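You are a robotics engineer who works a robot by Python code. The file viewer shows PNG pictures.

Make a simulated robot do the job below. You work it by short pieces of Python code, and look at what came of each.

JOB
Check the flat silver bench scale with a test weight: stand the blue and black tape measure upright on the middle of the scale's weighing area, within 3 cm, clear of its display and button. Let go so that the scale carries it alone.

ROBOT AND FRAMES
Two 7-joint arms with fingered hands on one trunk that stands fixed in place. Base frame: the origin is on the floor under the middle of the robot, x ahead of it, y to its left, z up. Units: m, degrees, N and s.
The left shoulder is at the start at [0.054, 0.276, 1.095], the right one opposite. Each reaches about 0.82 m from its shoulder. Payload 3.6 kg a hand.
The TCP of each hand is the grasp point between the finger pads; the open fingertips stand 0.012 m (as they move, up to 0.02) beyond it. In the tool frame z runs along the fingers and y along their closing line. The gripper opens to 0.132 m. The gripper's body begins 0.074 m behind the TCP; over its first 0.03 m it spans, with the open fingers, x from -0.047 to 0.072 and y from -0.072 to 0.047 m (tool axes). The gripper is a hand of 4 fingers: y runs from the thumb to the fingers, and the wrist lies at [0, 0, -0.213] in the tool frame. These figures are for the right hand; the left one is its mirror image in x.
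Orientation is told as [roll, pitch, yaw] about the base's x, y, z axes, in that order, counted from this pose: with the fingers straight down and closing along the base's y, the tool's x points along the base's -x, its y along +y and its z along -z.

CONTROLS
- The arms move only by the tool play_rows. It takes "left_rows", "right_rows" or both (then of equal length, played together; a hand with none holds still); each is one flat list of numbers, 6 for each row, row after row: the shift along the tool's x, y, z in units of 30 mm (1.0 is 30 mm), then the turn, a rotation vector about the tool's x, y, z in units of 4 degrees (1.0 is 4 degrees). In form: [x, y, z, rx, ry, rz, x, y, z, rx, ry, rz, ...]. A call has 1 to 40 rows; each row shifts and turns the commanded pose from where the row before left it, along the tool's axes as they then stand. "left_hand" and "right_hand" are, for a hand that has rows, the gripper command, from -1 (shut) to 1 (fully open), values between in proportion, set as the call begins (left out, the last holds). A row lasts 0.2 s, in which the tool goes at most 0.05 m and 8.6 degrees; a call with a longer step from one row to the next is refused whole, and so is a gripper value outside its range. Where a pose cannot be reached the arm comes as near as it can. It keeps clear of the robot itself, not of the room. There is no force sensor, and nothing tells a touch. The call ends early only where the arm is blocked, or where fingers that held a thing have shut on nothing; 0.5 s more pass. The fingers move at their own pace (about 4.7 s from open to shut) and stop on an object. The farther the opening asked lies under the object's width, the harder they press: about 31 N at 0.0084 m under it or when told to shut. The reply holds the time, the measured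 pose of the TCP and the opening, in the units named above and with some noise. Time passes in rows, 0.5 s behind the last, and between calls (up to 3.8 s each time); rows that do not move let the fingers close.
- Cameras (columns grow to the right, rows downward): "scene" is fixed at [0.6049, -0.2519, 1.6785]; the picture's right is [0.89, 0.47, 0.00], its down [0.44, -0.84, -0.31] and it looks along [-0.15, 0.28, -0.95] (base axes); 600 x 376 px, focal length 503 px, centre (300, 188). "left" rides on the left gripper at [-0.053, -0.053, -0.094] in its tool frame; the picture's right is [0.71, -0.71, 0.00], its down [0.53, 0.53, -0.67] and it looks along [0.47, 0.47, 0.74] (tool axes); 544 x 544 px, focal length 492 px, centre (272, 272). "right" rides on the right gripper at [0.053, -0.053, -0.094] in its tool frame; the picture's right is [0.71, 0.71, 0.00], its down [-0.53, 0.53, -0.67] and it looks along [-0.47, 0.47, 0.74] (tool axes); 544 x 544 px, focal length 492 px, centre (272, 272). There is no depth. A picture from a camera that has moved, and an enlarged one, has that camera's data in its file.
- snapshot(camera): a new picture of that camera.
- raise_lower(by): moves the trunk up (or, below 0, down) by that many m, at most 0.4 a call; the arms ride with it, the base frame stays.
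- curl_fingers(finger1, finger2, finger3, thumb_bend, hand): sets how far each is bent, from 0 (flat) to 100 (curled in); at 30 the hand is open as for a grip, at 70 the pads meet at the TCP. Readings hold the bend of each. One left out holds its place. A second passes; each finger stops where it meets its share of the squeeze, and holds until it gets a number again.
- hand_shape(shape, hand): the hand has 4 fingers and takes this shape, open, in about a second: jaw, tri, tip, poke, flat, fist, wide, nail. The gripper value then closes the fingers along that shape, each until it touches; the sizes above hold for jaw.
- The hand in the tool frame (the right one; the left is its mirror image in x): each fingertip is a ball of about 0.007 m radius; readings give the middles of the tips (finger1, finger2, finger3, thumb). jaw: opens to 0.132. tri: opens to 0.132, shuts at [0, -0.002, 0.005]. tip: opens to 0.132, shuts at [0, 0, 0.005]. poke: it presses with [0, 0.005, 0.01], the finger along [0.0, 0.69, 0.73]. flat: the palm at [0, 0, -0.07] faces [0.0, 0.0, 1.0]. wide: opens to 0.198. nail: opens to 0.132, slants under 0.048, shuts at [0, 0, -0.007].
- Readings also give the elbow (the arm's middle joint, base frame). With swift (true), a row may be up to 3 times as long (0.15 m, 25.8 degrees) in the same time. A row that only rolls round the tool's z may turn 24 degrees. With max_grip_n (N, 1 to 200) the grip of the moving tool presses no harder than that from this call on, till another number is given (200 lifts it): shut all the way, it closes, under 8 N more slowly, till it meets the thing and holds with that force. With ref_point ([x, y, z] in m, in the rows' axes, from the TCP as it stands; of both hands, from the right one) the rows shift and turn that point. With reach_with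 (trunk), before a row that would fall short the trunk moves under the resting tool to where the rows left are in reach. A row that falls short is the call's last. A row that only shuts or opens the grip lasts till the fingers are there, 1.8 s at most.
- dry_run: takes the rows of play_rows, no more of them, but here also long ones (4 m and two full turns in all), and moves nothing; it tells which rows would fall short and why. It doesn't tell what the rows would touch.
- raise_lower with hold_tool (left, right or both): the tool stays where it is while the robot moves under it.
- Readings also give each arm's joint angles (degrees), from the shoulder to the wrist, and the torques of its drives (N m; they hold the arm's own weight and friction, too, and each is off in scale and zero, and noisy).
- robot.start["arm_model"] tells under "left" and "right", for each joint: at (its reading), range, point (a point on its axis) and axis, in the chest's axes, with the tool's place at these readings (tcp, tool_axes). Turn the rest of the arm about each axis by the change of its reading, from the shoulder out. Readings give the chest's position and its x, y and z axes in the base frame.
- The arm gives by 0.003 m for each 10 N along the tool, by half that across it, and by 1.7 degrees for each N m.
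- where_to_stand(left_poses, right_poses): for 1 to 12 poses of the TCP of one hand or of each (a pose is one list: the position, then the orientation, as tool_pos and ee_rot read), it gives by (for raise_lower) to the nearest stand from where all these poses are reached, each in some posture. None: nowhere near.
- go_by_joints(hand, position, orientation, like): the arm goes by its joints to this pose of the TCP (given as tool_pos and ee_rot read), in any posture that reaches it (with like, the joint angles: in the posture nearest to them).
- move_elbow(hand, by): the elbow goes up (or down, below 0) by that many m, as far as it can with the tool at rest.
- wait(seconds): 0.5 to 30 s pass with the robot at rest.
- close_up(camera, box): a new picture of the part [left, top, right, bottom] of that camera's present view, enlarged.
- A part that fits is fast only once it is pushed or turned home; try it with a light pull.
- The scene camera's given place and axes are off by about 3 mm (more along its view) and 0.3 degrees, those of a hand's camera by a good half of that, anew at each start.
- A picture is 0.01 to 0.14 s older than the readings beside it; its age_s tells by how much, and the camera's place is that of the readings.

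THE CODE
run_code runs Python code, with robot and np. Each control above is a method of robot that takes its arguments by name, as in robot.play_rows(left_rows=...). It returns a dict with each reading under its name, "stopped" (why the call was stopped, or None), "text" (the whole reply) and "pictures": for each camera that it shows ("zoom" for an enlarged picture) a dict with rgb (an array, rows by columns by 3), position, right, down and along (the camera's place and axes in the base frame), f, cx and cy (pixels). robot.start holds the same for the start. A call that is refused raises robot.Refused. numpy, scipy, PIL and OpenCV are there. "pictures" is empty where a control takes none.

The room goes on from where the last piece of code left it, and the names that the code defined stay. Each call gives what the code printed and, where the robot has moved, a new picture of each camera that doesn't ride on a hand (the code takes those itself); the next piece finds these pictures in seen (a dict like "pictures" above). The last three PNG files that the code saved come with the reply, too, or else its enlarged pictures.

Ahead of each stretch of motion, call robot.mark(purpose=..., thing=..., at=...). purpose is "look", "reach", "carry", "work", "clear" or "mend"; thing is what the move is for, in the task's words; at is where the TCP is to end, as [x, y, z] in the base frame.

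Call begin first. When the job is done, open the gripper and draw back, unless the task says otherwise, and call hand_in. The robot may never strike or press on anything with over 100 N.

Request:
begin()

```text
The code runs in /workdir/runs/start0.
clock: 0.0
left_tool_pos: [0.4003, 0.1268, 1.0464]
left_ee_rot: [-0.1, 0.0, 0.0]
left_gripper_width: 0.1319
left_shape: jaw
left_bend: [30.0, 30.0, 30.0, 30.0]
left_fingertips: [[-0.0728, -0.0005, 0.0049], [-0.0004, 0.073, 0.0046], [0.0723, 0.0, 0.0045], [-0.0001, -0.0734, 0.005]]
left_joint angles: [93.5, 45.4, -49.8, 105.4, -74.9, 111.4, -6.2]
left_joint torques: [9.61, 5.14, 7.7, -1.11, 0.06, -0.1, 0.03]
left_elbow: [0.3412, 0.39, 1.1494]
right_tool_pos: [0.3506, -0.2269, 1.0481]
right_ee_rot: [-0.1, 0.1, 0.1]
right_gripper_width: 0.1319
right_shape: jaw
right_bend: [30.0, 30.0, 30.0, 30.0]
right_fingertips: [[0.0716, -0.0014, 0.0053], [0.0003, 0.0721, 0.0056], [-0.0713, 0.0001, 0.0052], [0.0004, -0.0723, 0.0054]]
right_joint angles: [82.9, 62.5, -38.0, 121.1, 112.4, -114.4, -7.6]
right_joint torques: [10.95, 3.38, 3.87, -2.82, -0.14, 0.15, -0.07]
right_elbow: [0.2915, -0.479, 1.1327]
trunk travel left (down, up): [-0.353, 0.323]
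chest position: [0.0132, 0.0, 1.0753]
chest axes: [[0.9981, 0.0, -0.062], [0.0, 1.0, 0.0], [0.062, 0.0, 0.9981]]
at 0 s; pictures: scene
```

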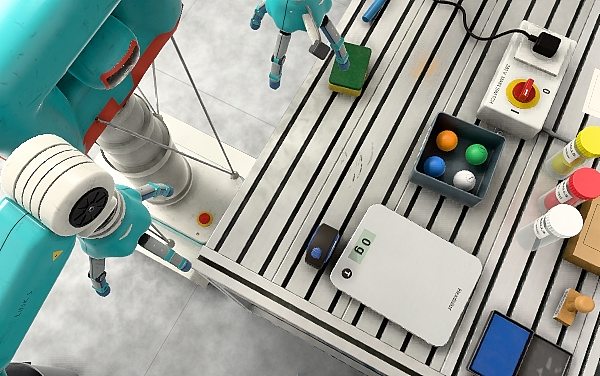

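```python
from PIL import Image
print(robot.start.keys())
print(robot.start['arm_model'])
def save(p,name,scale=1):
    im=Image.fromarray(np.asarray(p['rgb']).astype(np.uint8))
    if scale!=1: im=im.resize((int(im.width*scale),int(im.height*scale)),Image.LANCZOS)
    im.save(name)
s0=robot.snapshot(camera='scene')['pictures']['scene']
print({k:v for k,v in s0.items() if k!='rgb'})
z1=robot.close_up(camera='scene',box=[280,205,380,285])['pictures']['zoom']
print({k:v for k,v in z1.items() if k!='rgb'}, z1['rgb'].shape)
z2=robot.close_up(camera='scene',box=[290,185,500,365])['pictures']['zoom']
r0=robot.snapshot(camera='right')['pictures']['right']
l0=robot.snapshot(camera='left')['pictures']['left']
save(z1,'z1.png');save(z2,'z2.png');save(r0,'r0.png')
```

```text
dict_keys(['stopped', 'text', 'clock', 'left_tool_pos', 'left_ee_rot', 'left_gripper_width', 'left_shape', 'left_bend', 'left_fingertips', 'left_joint angles', 'left_joint torques', 'left_elbow', 'right_tool_pos', 'right_ee_rot', 'right_gripper_width', 'right_shape', 'right_bend', 'right_fingertips', 'right_joint angles', 'right_joint torques', 'right_elbow', 'trunk travel left (down, up)', 'chest position', 'chest axes', 'pictures', 'arm_model'])
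{'left': {'at': [93.45, 45.43, -49.81, 105.38, -74.92, 111.41, -6.15], 'range': [[-66.0, 170.0], [-23.0, 147.0], [-147.0, 147.0], [2.0, 144.0], [-164.0, 164.0], [-115.0, 115.0], [-172.0, 172.0]], 'point': [[0.0189, 0.2146, 0.0015], [0.0389, 0.2763, 0.0218], [0.1212, 0.3172, 0.0397], [0.3226, 0.388, 0.0943], [0.3569, 0.3085, 0.1373], [0.3719, 0.1272, 0.21], [0.3754, 0.1272, 0.1551]], 'axis': [[0.0003, -0.9553, -0.2955], [-0.0612, -0.295, 0.9535], [-0.8792, -0.4364, -0.1914], [0.3517, -0.3232, -0.8786], [-0.0768, 0.9254, -0.3712], [0.9923, 0.1071, 0.0617], [-0.0621, 0.0007, 0.9981]], 'slides': [False, False, False, False, False, False, False], 'tcp': [0.3852, 0.1271, -0.0025], 'tool_axes': [[-0.9981, 0.0, -0.0621], [0.0001, 1.0, -0.0007], [0.0621, -0.0007, -0.9981]]}, 'right': {'at': [82.86, 62.5, -38.02, 121.14, 112.43, -114.4, -7.64], 'range': [[-66.0, 170.0], [-23.0, 147.0], [-147.0, 147.0], [2.0, 144.0], [-164.0, 164.0], [-115.0, 115.0], [-172.0, 172.0]], 'point': [[0.0189, -0.2146, 0.0015], [0.0388, -0.2774, 0.0183], [0.1041, -0.3434, 0.0302], [0.272, -0.479, 0.0746], [0.3061, -0.4039, 0.125], [0.3246, -0.2272, 0.2072], [0.328, -0.2272, 0.1523]], 'axis': [[-0.0003, -0.9553, 0.2955], [-0.1234, -0.2932, -0.948], [0.6977, -0.705, 0.1273], [-0.48, -0.3281, 0.8136], [0.0944, 0.9028, 0.4197], [0.9893, -0.132, 0.0614], [0.062, -0.0001, -0.9981]], 'slides': [False, False, False, False, False, False, False], 'tcp': [0.3378, -0.2272, -0.0053], 'tool_axes': [[-0.9981, -0.001, -0.062], [-0.001, 1.0, -0.0001], [0.062, -0.0001, -0.9981]]}}
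{'position': array([ 0.6049, -0.2519,  1.6785]), 'right': array([0.885 , 0.4656, 0.    ]), 'down': array([ 0.4423, -0.8408, -0.3122]), 'along': array([-0.1453,  0.2763, -0.95  ]), 'f': 502.9, 'cx': 300.0, 'cy': 188.0, 'age_s': 0.069}
{'position': array([ 0.6049, -0.2519,  1.6785]), 'right': array([0.885 , 0.4656, 0.    ]), 'down': array([ 0.4423, -0.8408, -0.3122]), 'along': array([-0.1453,  0.2763, -0.95  ]), 'f': 2363.6, 'cx': 159.0, 'cy': -79.9, 'age_s': 0.069} (376, 600, 3)
at 0 s; pictures: z1.png, z2.png, r0.png
```

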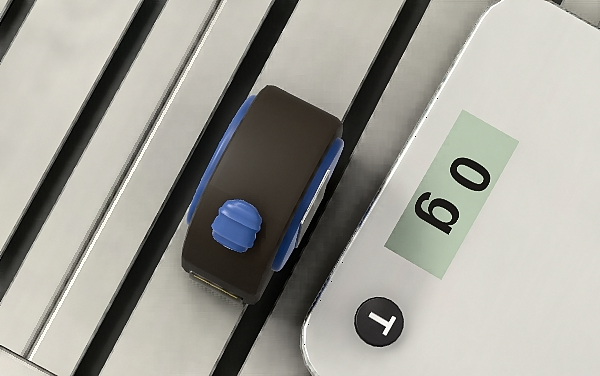

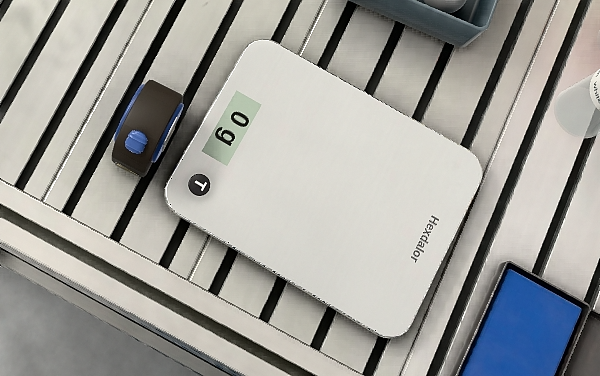

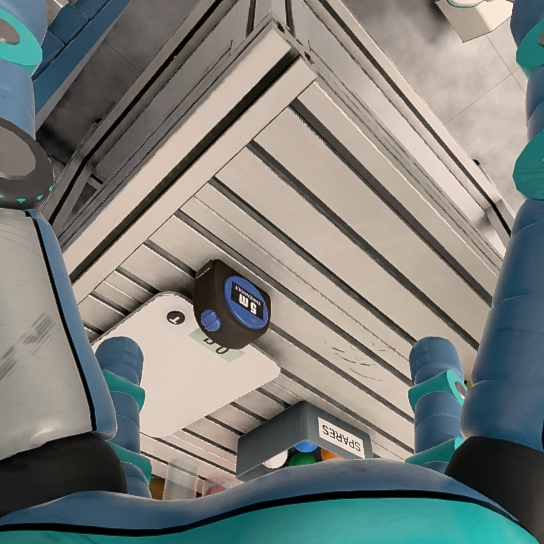

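```python
rz=robot.close_up(camera='right',box=[150,240,290,380])['pictures']['zoom']
print({k:v for k,v in rz.items() if k!='rgb'}, rz['rgb'].shape)
print({k:v for k,v in r0.items() if k!='rgb'})
print({k:v for k,v in l0.items() if k!='rgb'})
save(rz,'rz.png',2);save(l0,'l0.png',2);save(z1,'z1.png',2)
```

```text
{'position': array([ 0.2989, -0.2814,  1.1409]), 'right': array([-7.076e-01,  7.066e-01,  1.000e-04]), 'down': array([0.5268, 0.5274, 0.6666]), 'along': array([ 0.471 ,  0.4718, -0.7454]), 'f': 1910.1, 'cx': 474.1, 'cy': 124.3, 'age_s': 0.038} (544, 544, 3)
{'position': array([ 0.2989, -0.2814,  1.1409]), 'right': array([-7.076e-01,  7.066e-01,  1.000e-04]), 'down': array([0.5268, 0.5274, 0.6666]), 'along': array([ 0.471 ,  0.4718, -0.7454]), 'f': 491.6, 'cx': 272.0, 'cy': 272.0, 'age_s': 0.038}
{'position': array([0.4515, 0.0741, 1.1412]), 'right': array([-0.7074, -0.7068,  0.0009]), 'down': array([-0.525 ,  0.5263,  0.6688]), 'along': array([-0.4732,  0.4727, -0.7433]), 'f': 491.6, 'cx': 272.0, 'cy': 272.0, 'age_s': 0.04}
at 0 s; pictures: rz.png, l0.png, z1.png
```

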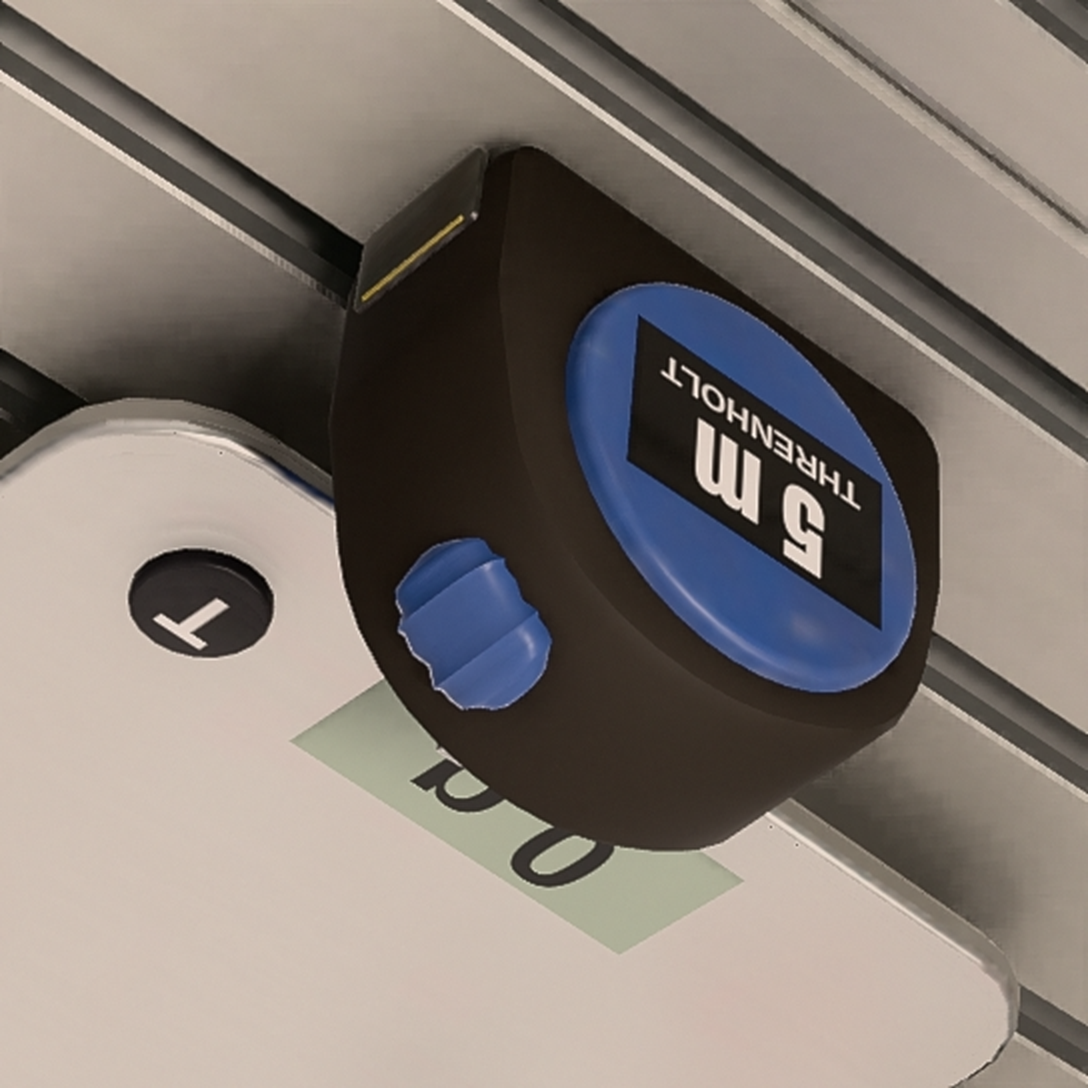

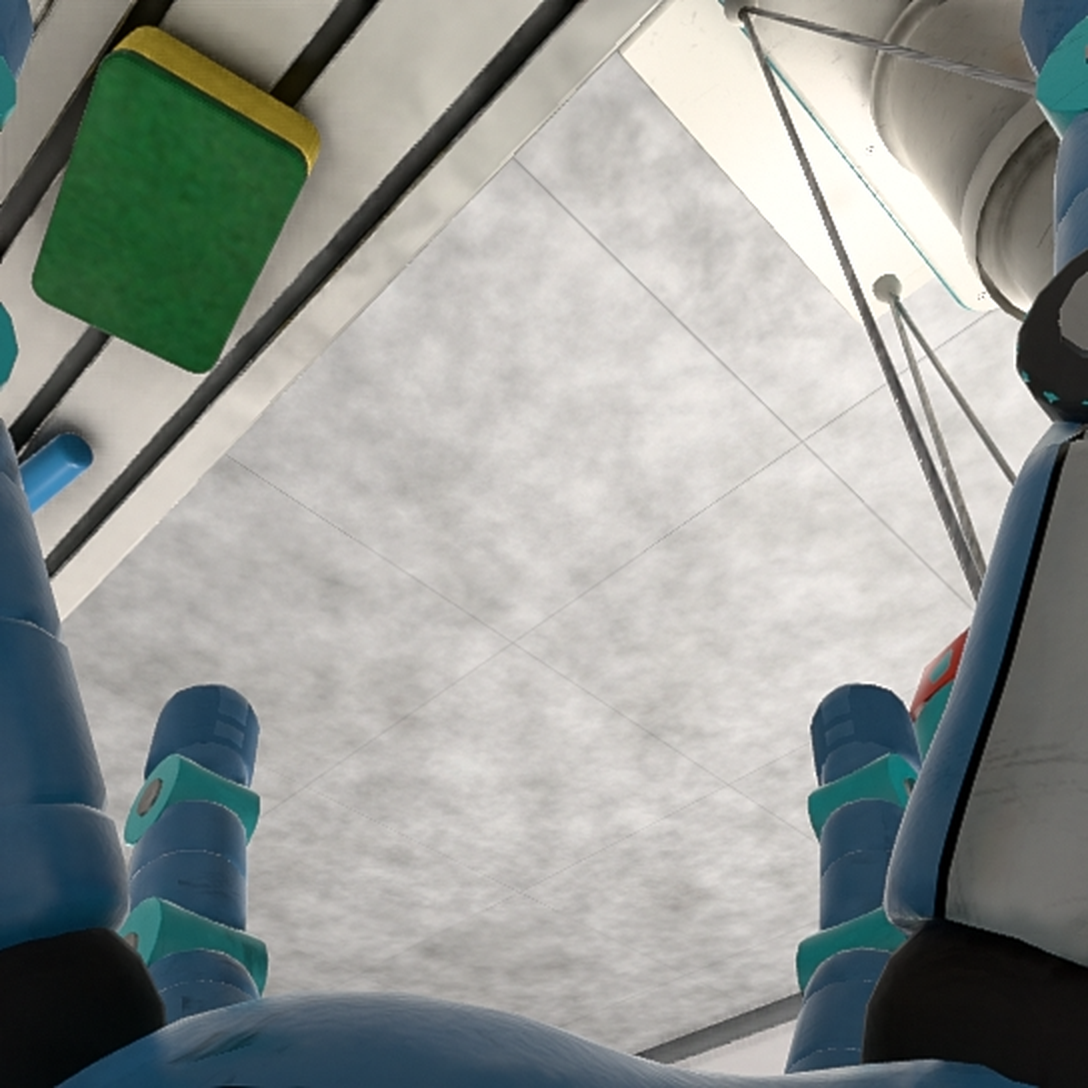

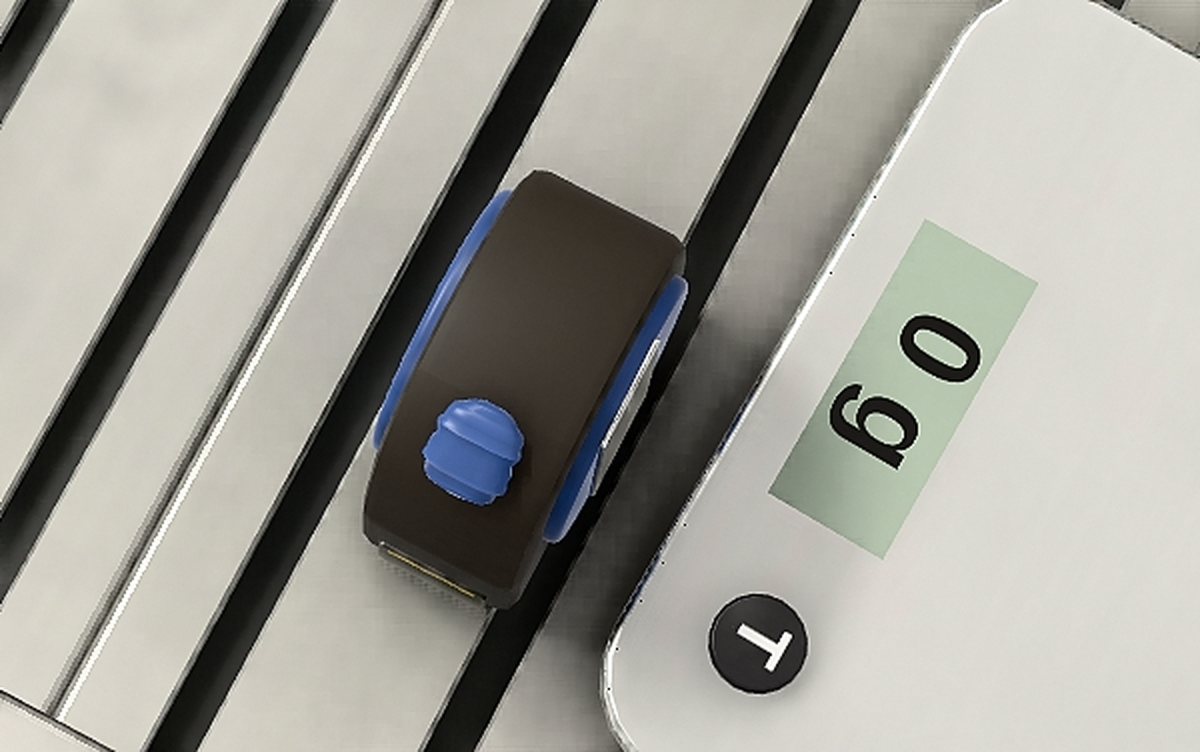

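```python
def ray(p,u,v,s=1):
    u=u/s;v=v/s
    d=np.array(p['along'])+np.array(p['right'])*(u-p['cx'])/p['f']+np.array(p['down'])*(v-p['cy'])/p['f']
    return np.array(p['position']),d/np.linalg.norm(d)
def tri(*rs):
    A=np.zeros((3,3));b=np.zeros(3)
    for o,d in rs:
        M=np.eye(3)-np.outer(d,d);A+=M;b+=M@o
    x=np.linalg.solve(A,b)
    return x.round(4),[round(float(np.linalg.norm(np.cross(x-o,d))),4) for o,d in rs]
def onz(r,z):
    o,d=r;return (o+d*(z-o[2])/d[2]).round(4)
def proj(p,X,s=1):
    q=np.array(X)-p['position'];z=q@p['along']
    return np.array([p['cx']+p['f']*(q@p['right'])/z,p['cy']+p['f']*(q@p['down'])/z])*s
pairs={'disp_far_g':((884,560),(290,741)),'disp_far_0':((1039,283),(620,954)),'disp_near_0':((926,219),(744,881)),
'Tjunction':((778,650),(182,631)),'Tfoot':((740,629),(224,602)),'lock':((471,458),(465,635)),'yellow_a':((386,549),(462,217)),'yellow_b':((474,595),(364,298))}
for k,(a,b) in pairs.items(): print(k,tri(ray(z1,*a,2),ray(rz,*b,2)))
save(z2,'z2.png',2);save(r0,'r0.png',2);save(s0,'s0.png',2)
```

```text
disp_far_g (array([ 0.6289, -0.0738,  0.8118]), [0.0009, 0.0009])
disp_far_0 (array([ 0.632 , -0.0133,  0.8116]), [0.0009, 0.0009])
disp_near_0 (array([ 0.608 , -0.0122,  0.8118]), [0.0009, 0.0009])
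Tjunction (array([ 0.6189, -0.0983,  0.8148]), [0.0008, 0.0008])
Tfoot (array([ 0.611 , -0.0979,  0.8147]), [0.001, 0.001])
lock (array([ 0.5556, -0.1005,  0.8576]), [0.0011, 0.0011])
yellow_a (array([ 0.5467, -0.1141,  0.8068]), [0.0006, 0.0006])
yellow_b (array([ 0.565 , -0.114 ,  0.8066]), [0.0007, 0.0007])
at 0 s; pictures: z2.png, r0.png, s0.png
```

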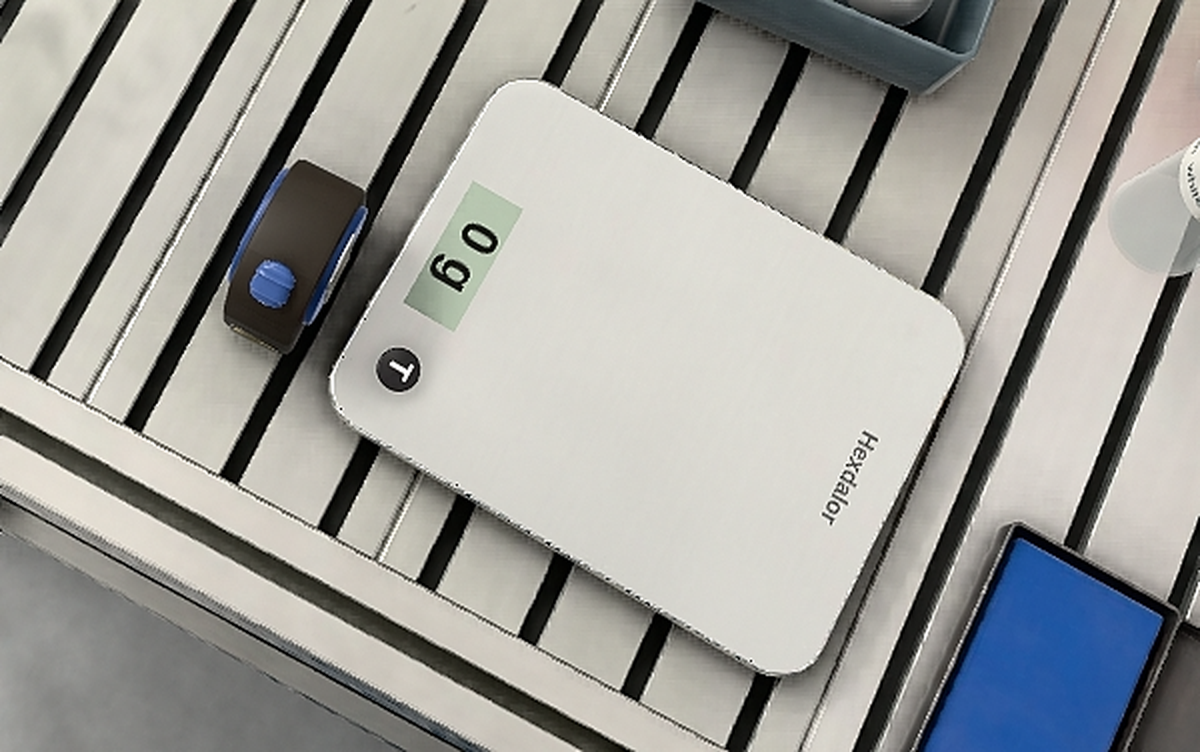

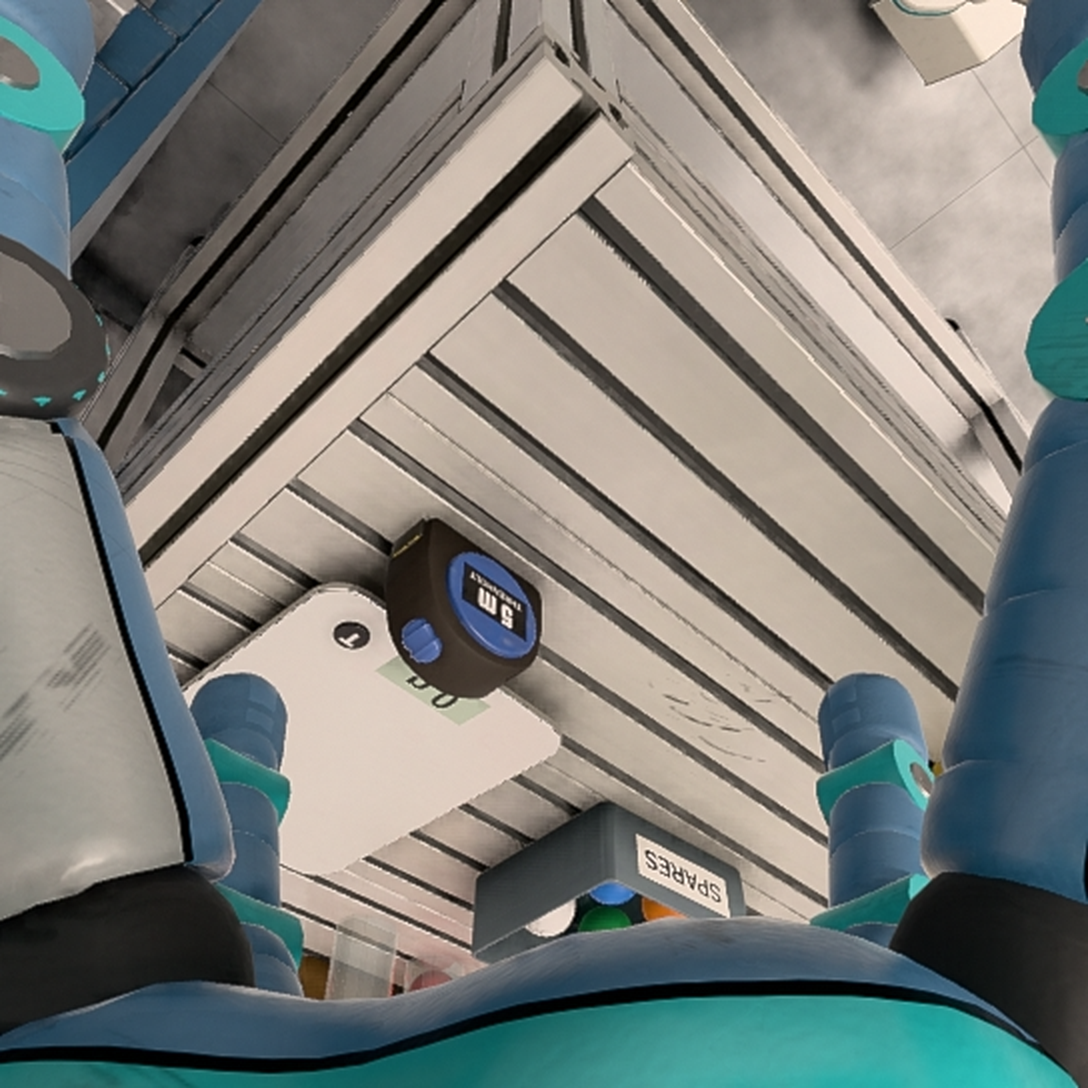

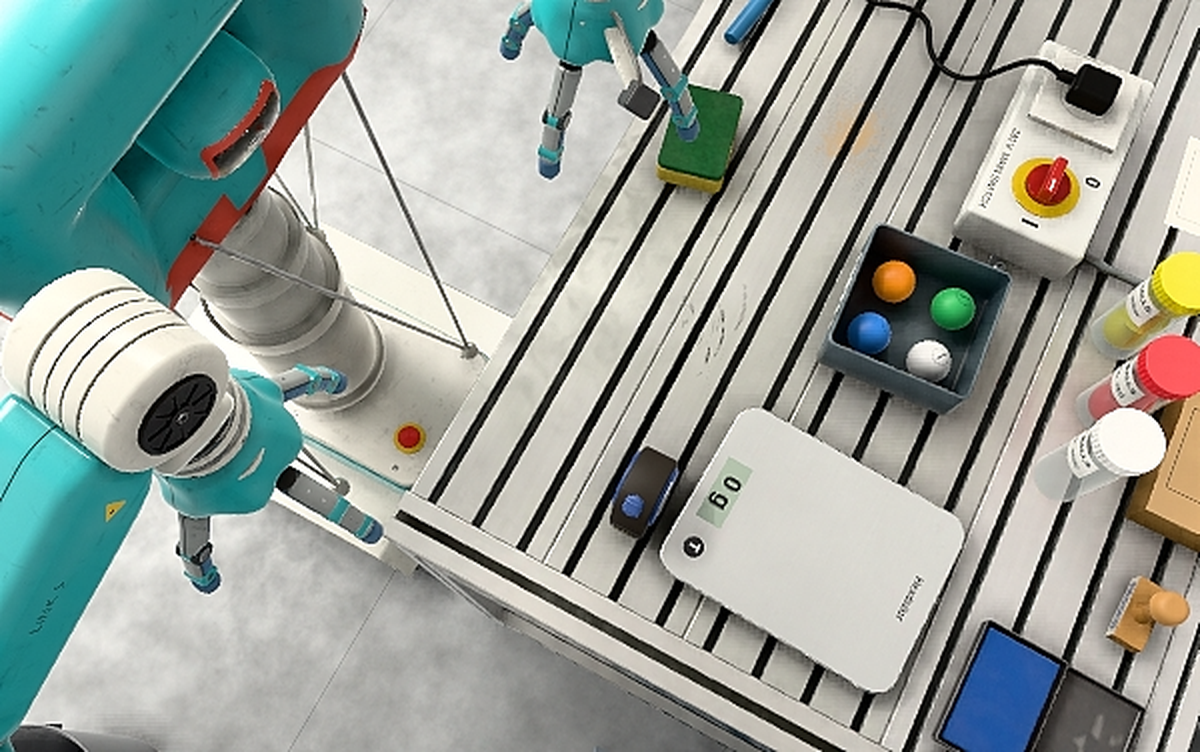

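```python
zs=0.8118
# scale edges
E={'near':[(490,103),(336,362)],'left':[(560,88),(940,300)],'far':[(960,370),(820,650)],'right':[(360,432),(750,668)]}
L={k:[onz(ray(z2,*p,2),zs) for p in v] for k,v in E.items()}
print(L)
def isect(a,b):
    p,q=a[0][:2],a[1][:2];r,s=b[0][:2],b[1][:2]
    t=np.linalg.solve(np.c_[q-p,r-s],r-p);return p+t[0]*(q-p)
C=np.array([isect(L['near'],L['left']),isect(L['far'],L['left']),isect(L['far'],L['right']),isect(L['near'],L['right'])]);print(C,C.mean(0))
za=robot.close_up(camera='scene',box=[215,235,335,310])['pictures']['zoom']
rb=robot.close_up(camera='right',box=[100,90,320,310])['pictures']['zoom']
save(za,'za.png',2);save(rb,'rb.png',2)
```

```text
{'near': [array([0.6   , 0.0213, 0.8118]), array([ 0.5912, -0.1084,  0.8118])], 'left': [array([0.6237, 0.0413, 0.8118]), array([0.8018, 0.0315, 0.8118])], 'far': [array([0.8198, 0.0082, 0.8118]), array([ 0.8112, -0.1209,  0.8118])], 'right': [array([ 0.6126, -0.1293,  0.8118]), array([ 0.7894, -0.14  ,  0.8118])]}
[[ 0.60144008  0.04252486]
 [ 0.82128072  0.03042807]
 [ 0.80984523 -0.14123735]
 [ 0.58987527 -0.12792469]] [ 0.70561033 -0.04905228]
at 0 s; pictures: za.png, rb.png
```

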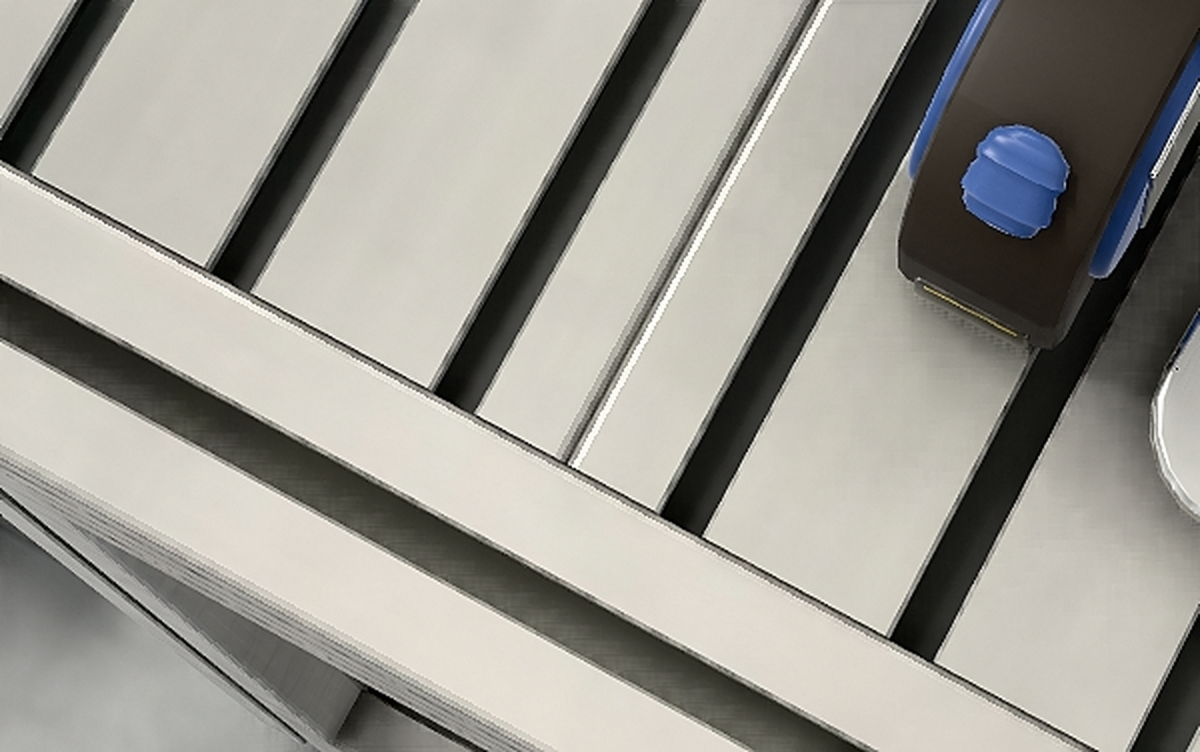

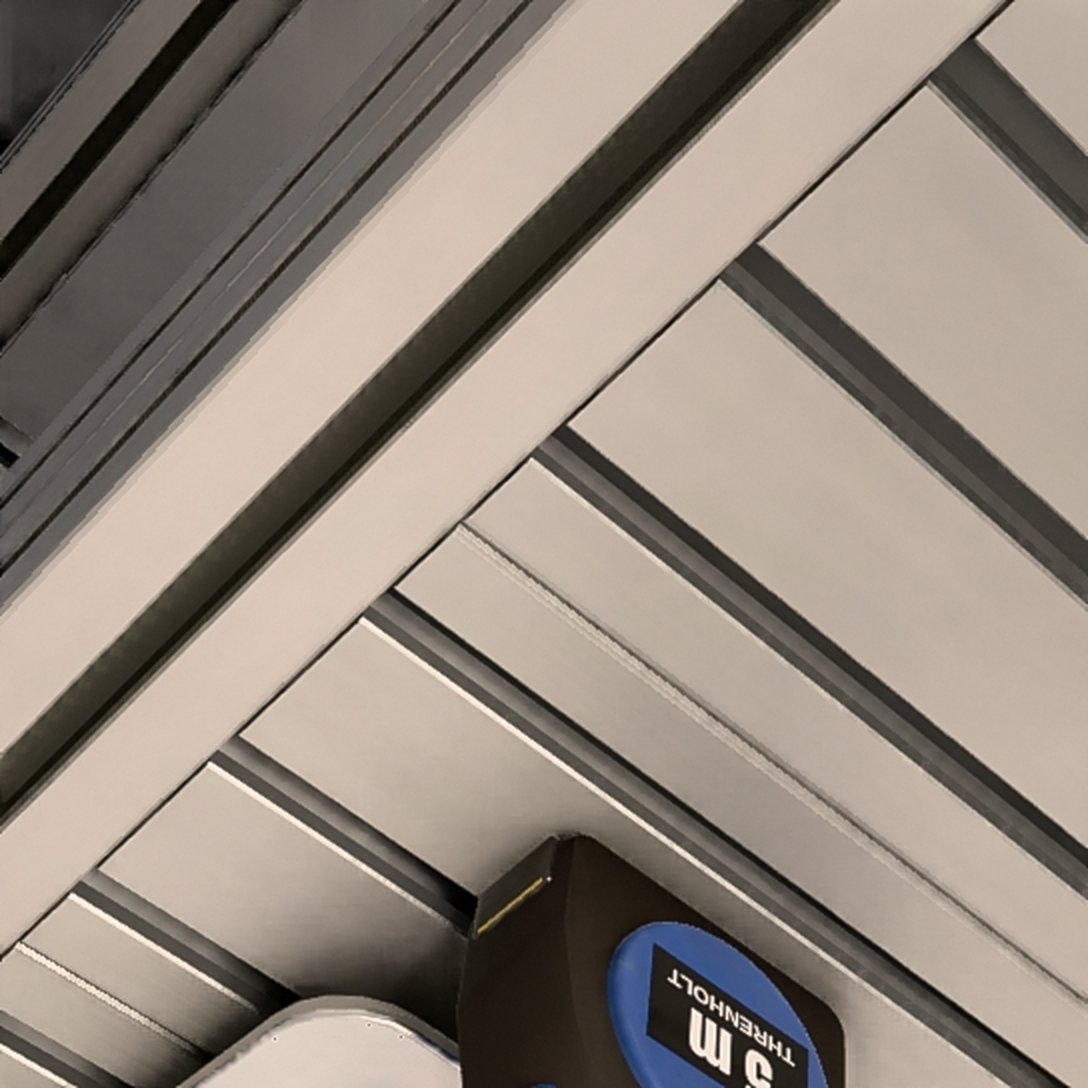

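```python
for a,b in [((205,267),(758,242)),((251,292),(719,279)),((430,389),(566,424)),((476,413),(530,458)),((658,512),(394,589)),((704,537),(361,619)),((887,636),(240,735)),((934,661),(210,763))]:
    print(tri(ray(za,*a,2),ray(rb,*b,2)))
def onx(r,x):
    o,d=r;return (o+d*(x-o[0])/d[0]).round(4)
for zt in (0.794,):
    print('bottom',[onz(ray(rz,*p,2),zt) for p in [(535,148),(905,405)]])
for x in (0.535,0.537,0.539):
    print(x,[onx(ray(rz,*p,2),x) for p in [(638,316),(627,461),(881,630),(881,484)]])
for z in (0.83,0.845,0.86):
    print(z,[onz(ray(z1,*p,2),z) for p in [(502,190),(375,440),(687,282),(558,540),(535,171),(680,240),(365,535),(510,605)]])
```

```text
(array([ 0.4323, -0.1684,  0.7937]), [0.0004, 0.0004])
(array([ 0.4415, -0.1683,  0.7928]), [0.0005, 0.0005])
(array([ 0.4779, -0.1685,  0.7933]), [0.0005, 0.0005])
(array([ 0.4871, -0.1684,  0.7931]), [0.0005, 0.0005])
(array([ 0.5234, -0.1685,  0.7935]), [0.0007, 0.0007])
(array([ 0.5326, -0.1686,  0.7933]), [0.0007, 0.0007])
(array([ 0.5685, -0.1686,  0.7933]), [0.0008, 0.0008])
(array([ 0.5777, -0.1686,  0.7934]), [0.0008, 0.0008])
bottom [array([ 0.5415, -0.1079,  0.794 ]), array([ 0.5407, -0.0469,  0.794 ])]
0.535 [array([ 0.535 , -0.0954,  0.8188]), array([ 0.535 , -0.0951,  0.8421]), array([ 0.535 , -0.0559,  0.8419]), array([ 0.535 , -0.0563,  0.8186])]
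0.537 [array([ 0.537 , -0.0938,  0.8161]), array([ 0.537 , -0.0935,  0.8396]), array([ 0.537 , -0.054 ,  0.8394]), array([ 0.537 , -0.0544,  0.8158])]
0.539 [array([ 0.539 , -0.0922,  0.8133]), array([ 0.539 , -0.0919,  0.8371]), array([ 0.539 , -0.0521,  0.8368]), array([ 0.539 , -0.0525,  0.8131])]
0.83 [array([ 0.5368, -0.0494,  0.83  ]), array([ 0.5376, -0.1017,  0.83  ]), array([ 0.5747, -0.0491,  0.83  ]), array([ 0.5752, -0.1024,  0.83  ]), array([ 0.5405, -0.0434,  0.83  ]), array([ 0.57  , -0.0426,  0.83  ]), array([ 0.544 , -0.1178,  0.83  ]), array([ 0.5728, -0.1169,  0.83  ])]
0.845 [array([ 0.538, -0.053,  0.845]), array([ 0.5388, -0.1043,  0.845 ]), array([ 0.5752, -0.0527,  0.845 ]), array([ 0.5757, -0.1051,  0.845 ]), array([ 0.5417, -0.0471,  0.845 ]), array([ 0.5707, -0.0463,  0.845 ]), array([ 0.5451, -0.1202,  0.845 ]), array([ 0.5734, -0.1193,  0.845 ])]
0.86 [array([ 0.5392, -0.0566,  0.86  ]), array([ 0.54 , -0.107,  0.86 ]), array([ 0.5757, -0.0562,  0.86  ]), array([ 0.5762, -0.1077,  0.86  ]), array([ 0.5428, -0.0508,  0.86  ]), array([ 0.5713, -0.05  ,  0.86  ]), array([ 0.5461, -0.1226,  0.86  ]), array([ 0.574 , -0.1217,  0.86  ])]
at 0 s; pictures: none, as the robot has not moved
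```

```python
from scipy.spatial.transform import Rotation as Rot
R0=np.diag([-1.,1,-1])
def Rof(rpy): return Rot.from_euler('xyz',rpy,degrees=True).as_matrix()@R0
def rpyof(R): return Rot.from_matrix(R@R0.T).as_euler('xyz',degrees=True)
G=np.array([0.557,-0.077,0.840]);P=np.array([0.715,-0.05,0.859])
for rpy in ([0,0,0],[0,0,90],[0,-10,0],[0,-20,0],[0,-30,0],[0,-40,0]):
    r=robot.where_to_stand(right_poses=[list(G)+rpy,list(P)+rpy,list(P+[0,0,0.06])+rpy])
    print(rpy,Rof(rpy)[:,2].round(2),r['text'][:400])
```

```text
[0, 0, 0] [ 0.  0. -1.] by: None
[0, 0, 90] [ 0.  0. -1.] by: None
[0, -10, 0] [ 0.17  0.   -0.98] by: None
[0, -20, 0] [ 0.34  0.   -0.94] by: None
[0, -30, 0] [ 0.5   0.   -0.87] by: None
[0, -40, 0] [ 0.64  0.   -0.77] by: -0.1
at 0 s; pictures: scene
```

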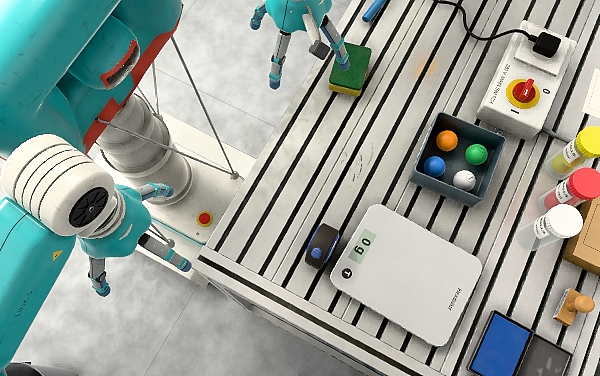

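```python
def Rtilt(az,tilt,roll=0):
    return (Rot.from_euler('z',az,degrees=True)*Rot.from_euler('y',-tilt,degrees=True)*Rot.from_euler('z',roll,degrees=True)).as_matrix()@R0
def pose(p,R): return [float(a) for a in list(p)+list(rpyof(R))]
for x in (0.69,0.70,0.71):
  for t in (15,20,25,28,31,34,37,40):
    r=robot.where_to_stand(right_poses=[pose([x,-0.055,0.865],Rtilt(19,t))])
    print(x,t,r['text'][:100])
print(r.keys())
```

```text
0.69 15 by: None
0.69 20 by: None
0.69 25 by: None
0.69 28 by: -0.1
0.69 31 by: -0.1
0.69 34 by: -0.1
0.69 37 by: -0.1
0.69 40 by: -0.1
0.7 15 by: None
0.7 20 by: None
0.7 25 by: None
0.7 28 by: -0.1
0.7 31 by: -0.1
0.7 34 by: -0.1
0.7 37 by: -0.1
0.7 40 by: -0.1
0.71 15 by: None
0.71 20 by: None
0.71 25 by: None
0.71 28 by: None
0.71 31 by: -0.1
0.71 34 by: -0.1
0.71 37 by: -0.1
0.71 40 by: -0.1
dict_keys(['stopped', 'text', 'by', 'pictures'])
at 0 s; pictures: scene
```

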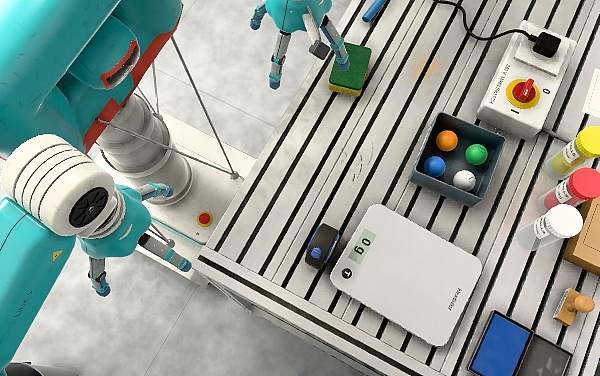

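```python
prof=[(515,160),(500,280),(505,400),(535,500),(590,590),(660,660),(750,712),(830,730),(895,715),(930,640),(940,540),(938,450),(905,405),(545,152)]
print(np.array([onx(ray(rz,*p,2),0.5415)[1:] for p in prof]))
print('disc',np.array([onx(ray(rz,*p,2),0.539)[1:] for p in [(567,370),(650,283),(915,590),(825,692),(660,590),(820,370)]]))
from scipy.spatial.transform import Slerp
def rows_of(poses,p,R):
    out=[]
    for q,S in poses:
        out+=list(R.T@(np.array(q)-p)/0.03)+list(Rot.from_matrix(R.T@S).as_rotvec(degrees=True)/4)
        p=np.array(q);R=S
    return [float(a) for a in out]
def seg(p,R,q,S,n,ease=False):
    sl=Slerp([0,1],Rot.from_matrix([R,S]));o=[]
    for i in range(1,n+1):
        t=i/n
        if ease: t=0.5-0.5*np.cos(np.pi*t)
        o.append((np.array(p)+(np.array(q)-p)*t,sl(t).as_matrix()))
    return o
st=robot.start
p0=np.array(st['right_tool_pos']);Rs=Rof(st['right_ee_rot'])
tilt=33
Rg=Rtilt(90.5,tilt);Rp=Rtilt(25,tilt)
G=np.array([0.5565,-0.0846,0.839])-0.011*Rg[:,2]
P=np.array([0.705,-0.053,0.857])-0.011*Rp[:,2]
pre=G+[0,-0.03,0.08]
path=seg(p0,Rs,pre,Rg,14)+seg(pre,Rg,G,Rg,3)+seg(G,Rg,G+[0,0,0.05],Rg,2)+seg(G+[0,0,0.05],Rg,P+[0,0,0.03],Rp,9)+seg(P+[0,0,0.03],Rp,P,Rp,2)+seg(P,Rp,P-0.12*Rp[:,2],Rp,4)
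r=robot.dry_run(right_rows=rows_of(path,p0,Rs));print(r['text'])
```

```text
[[-0.1106  0.7985]
 [-0.1105  0.8194]
 [-0.1078  0.837 ]
 [-0.1022  0.8486]
 [-0.0935  0.8562]
 [-0.083   0.8597]
 [-0.0696  0.8589]
 [-0.0574  0.854 ]
 [-0.0472  0.8454]
 [-0.0415  0.83  ]
 [-0.0398  0.8123]
 [-0.0402  0.7967]
 [-0.0462  0.7929]
 [-0.1065  0.7935]]
disc [[-0.1016  0.8295]
 [-0.0909  0.8066]
 [-0.0465  0.8268]
 [-0.0607  0.8519]
 [-0.0858  0.8527]
 [-0.0632  0.8009]]
every row is in reach
right fingertips at the last pose, as now bent (base frame): [[0.588, -0.108, 0.924], [0.613, -0.017, 0.964], [0.698, -0.057, 1.003], [0.674, -0.148, 0.964]]
at 0 s; pictures: scene
```

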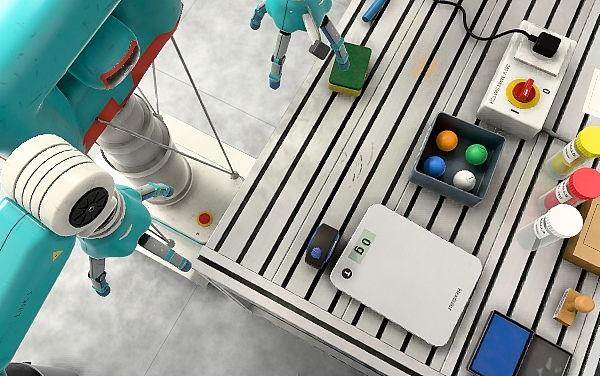

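```python
for dx in (0.01,0.02,0.03):
    Q=P+[dx,0,0]
    path=seg(p0,Rs,pre,Rg,14)+seg(pre,Rg,G,Rg,3)+seg(G,Rg,G+[0,0,0.05],Rg,2)+seg(G+[0,0,0.05],Rg,Q+[0,0,0.03],Rp,9)+seg(Q+[0,0,0.03],Rp,Q,Rp,2)
    r=robot.dry_run(right_rows=rows_of(path,p0,Rs));print(dx,r['text'])
print(np.degrees(Rot.from_matrix(Rs.T@Rg).magnitude()),pre,G)
```

```text
0.01 every row is in reach
right fingertips at the last pose, as now bent (base frame): [[0.658, -0.08, 0.824], [0.682, 0.011, 0.863], [0.767, -0.029, 0.903], [0.743, -0.121, 0.863]]
0.02 every row is in reach
right fingertips at the last pose, as now bent (base frame): [[0.668, -0.08, 0.824], [0.692, 0.011, 0.863], [0.777, -0.029, 0.902], [0.753, -0.121, 0.863]]
0.03 every row is in reach
right fingertips at the last pose, as now bent (base frame): [[0.678, -0.08, 0.824], [0.702, 0.011, 0.863], [0.787, -0.029, 0.903], [0.763, -0.121, 0.863]]
95.0502743913697 [ 0.55655228 -0.1205908   0.92822538] [ 0.55655228 -0.0905908   0.84822538]
at 0 s; pictures: scene
```

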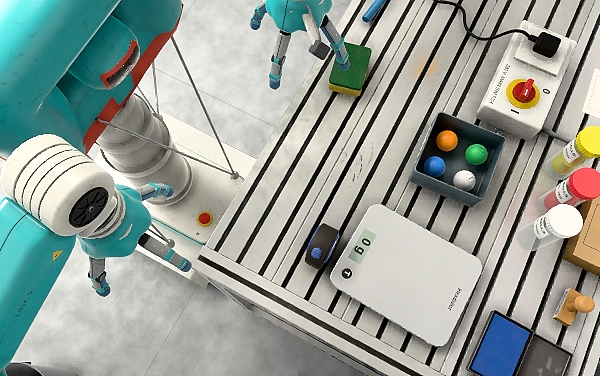

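```python
G=np.array([0.5565,-0.083,0.839])-0.011*Rg[:,2]
pre=G+[0,-0.025,0.075]
robot.mark(purpose='reach',thing='blue and black tape measure',at=[float(a) for a in G])
r=robot.play_rows(right_rows=rows_of(seg(p0,Rs,pre,Rg,18,True),p0,Rs),right_hand=0.42)
print(r['text']);print(pre,rpyof(Rg))
r1=robot.snapshot(camera='right')['pictures']['right'];save(r1,'r1.png',2)
```

```text
clock: 4.6
left_tool_pos: [0.4001, 0.1268, 1.0467]
left_ee_rot: [-0.1, 0.1, 0.0]
left_gripper_width: 0.1319
left_shape: jaw
left_bend: [30.0, 30.0, 30.0, 30.0]
left_fingertips: [[-0.0728, -0.0005, 0.0049], [-0.0004, 0.073, 0.0046], [0.0723, 0.0, 0.0045], [-0.0001, -0.0734, 0.005]]
left_joint angles: [93.7, 45.4, -49.7, 105.3, -74.7, 111.6, -6.1]
left_joint torques: [9.52, 5.27, 7.92, -1.22, 0.07, -0.12, 0.02]
left_elbow: [0.3412, 0.39, 1.1494]
right_tool_pos: [0.5578, -0.1146, 0.9244]
right_ee_rot: [-0.3, -33.1, 90.6]
right_gripper_width: 0.0926
right_shape: jaw
right_bend: [42.0, 42.0, 42.0, 42.0]
right_fingertips: [[0.0527, 0.0002, 0.0062], [0.0003, 0.053, 0.0058], [-0.0516, 0.0002, 0.006], [0.0005, -0.0546, 0.0051]]
right_joint angles: [71.6, 40.9, -44.4, 77.0, 96.3, -83.0, -134.9]
right_joint torques: [15.44, 4.66, 4.77, 0.7, 0.08, 0.45, -0.06]
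right_elbow: [0.3358, -0.4012, 1.0303]
right joints allow a turn about the tool's z of: [310.0, -30.0]
trunk travel left (down, up): [-0.353, 0.323]
chest position: [0.0138, 0.0001, 1.0734]
chest axes: [[0.998, 0.0, -0.0628], [0.0, 1.0, 0.0], [0.0628, 0.0, 0.998]]
[ 0.55655228 -0.1139908   0.92322538] [  0.  -33.   90.5]
at 5 s; pictures: scene, r1.png
```

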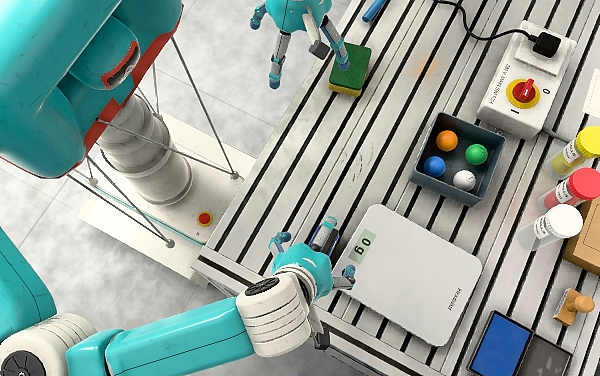

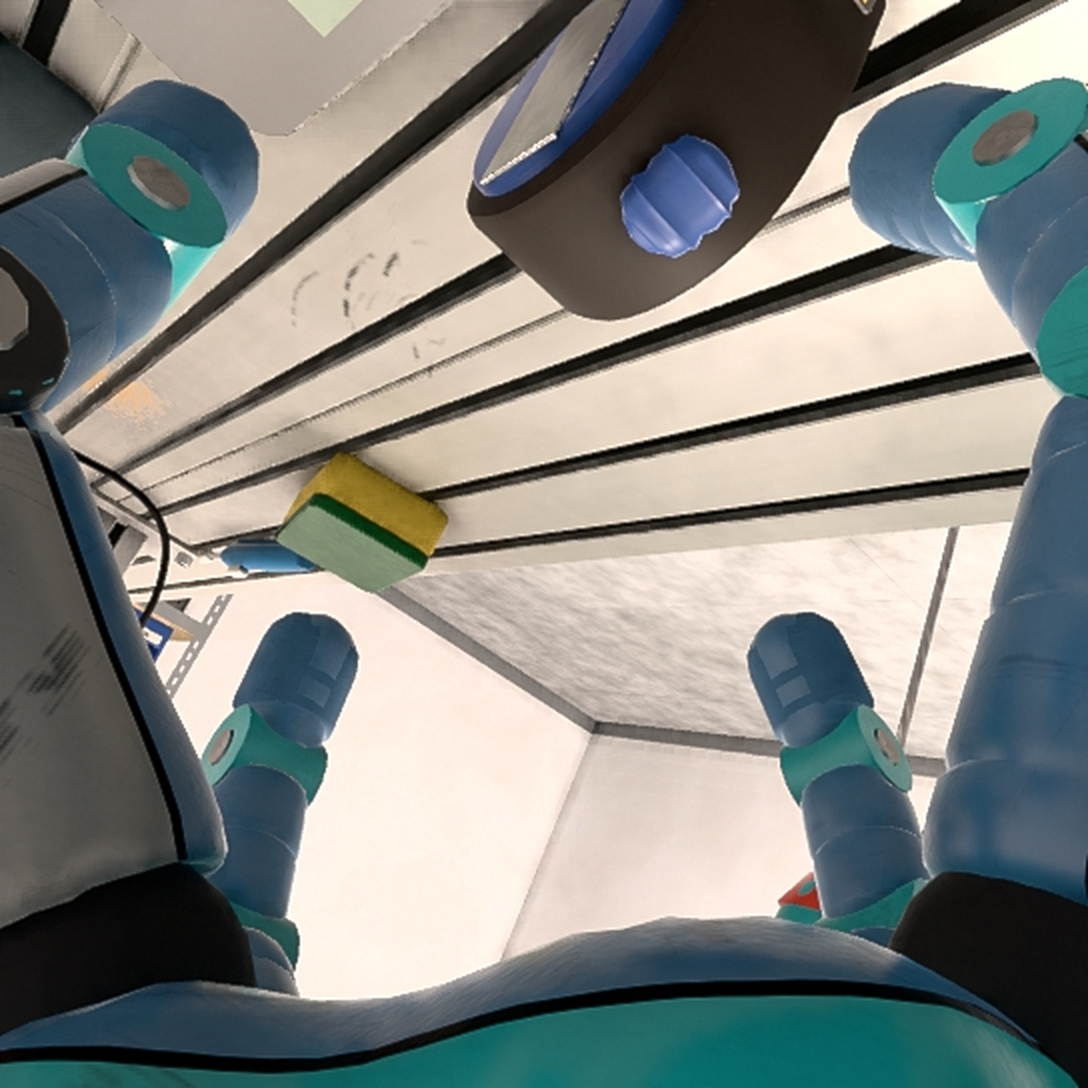

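```python
print('lock',tri(ray(z1,471,458,2),ray(rz,465,635,2),ray(r1,682,205,2)),tri(ray(rz,465,635,2),ray(r1,682,205,2)))
print('disp',tri(ray(z1,926,219,2),ray(rz,744,881,2),ray(r1,326,37,2)),tri(ray(rz,744,881,2),ray(r1,326,37,2)))
print('clip',tri(ray(z1,660,340,2),ray(r1,483,182,2)),tri(ray(z1,604,448,2),ray(r1,555,136,2)))
print(proj(r1,[0.565,-0.114,0.8066],2))
```

```text
lock (array([ 0.5532, -0.1021,  0.8617]), [0.0031, 0.0013, 0.0023]) (array([ 0.5511, -0.1023,  0.8624]), [0.0001, 0.0001])
disp (array([ 0.6048, -0.014 ,  0.8157]), [0.0036, 0.0006, 0.0033]) (array([ 0.6017, -0.0165,  0.8183]), [0.0, 0.0])
clip (array([ 0.5735, -0.0687,  0.8601]), [0.0028, 0.0028]) (array([ 0.5736, -0.0909,  0.8619]), [0.0027, 0.0027])
[ 794.70056476 -126.89044222]
at 5 s; pictures: none, as the robot has not moved
```

```python
st1=r
zb=robot.close_up(camera='scene',box=[255,205,385,300])['pictures']['zoom']
zc=robot.close_up(camera='scene',box=[240,0,400,100])['pictures']['zoom']
rc=robot.close_up(camera='right',box=[110,100,310,300])['pictures']['zoom']
print(rc['position'],r1['position'],rc['along'],r1['along'])
from PIL import ImageDraw
def savem(p,name,pts,s=2):
    im=Image.fromarray(np.asarray(p['rgb']).astype(np.uint8));im=im.resize((im.width*s,im.height*s),Image.LANCZOS);d=ImageDraw.Draw(im)
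    for X,rad in pts:
        u,v=proj(p,X,s);k=max(2,rad*p['f']*s/((np.array(X)-p['position'])@p['along']))
        d.ellipse([u-k,v-k,u+k,v+k],outline='red')
    im.save(name)
def tips(r,h='right'):
    return np.array(r[h+'_tool_pos'])+np.array(r[h+'_fingertips'])@Rof(r[h+'_ee_rot']).T
savem(zb,'zb.png',[(t,0.007) for t in tips(st1)]);savem(zc,'zc.png',[(t,0.007) for t in tips(st1,'left')]);save(rc,'rc.png',2)
```

```text
[ 0.6117 -0.2091  0.9731] [ 0.6117 -0.2091  0.9731] [-0.4755  0.7988 -0.3684] [-0.4755  0.7988 -0.3684]
at 5 s; pictures: zb.png, zc.png, rc.png
```

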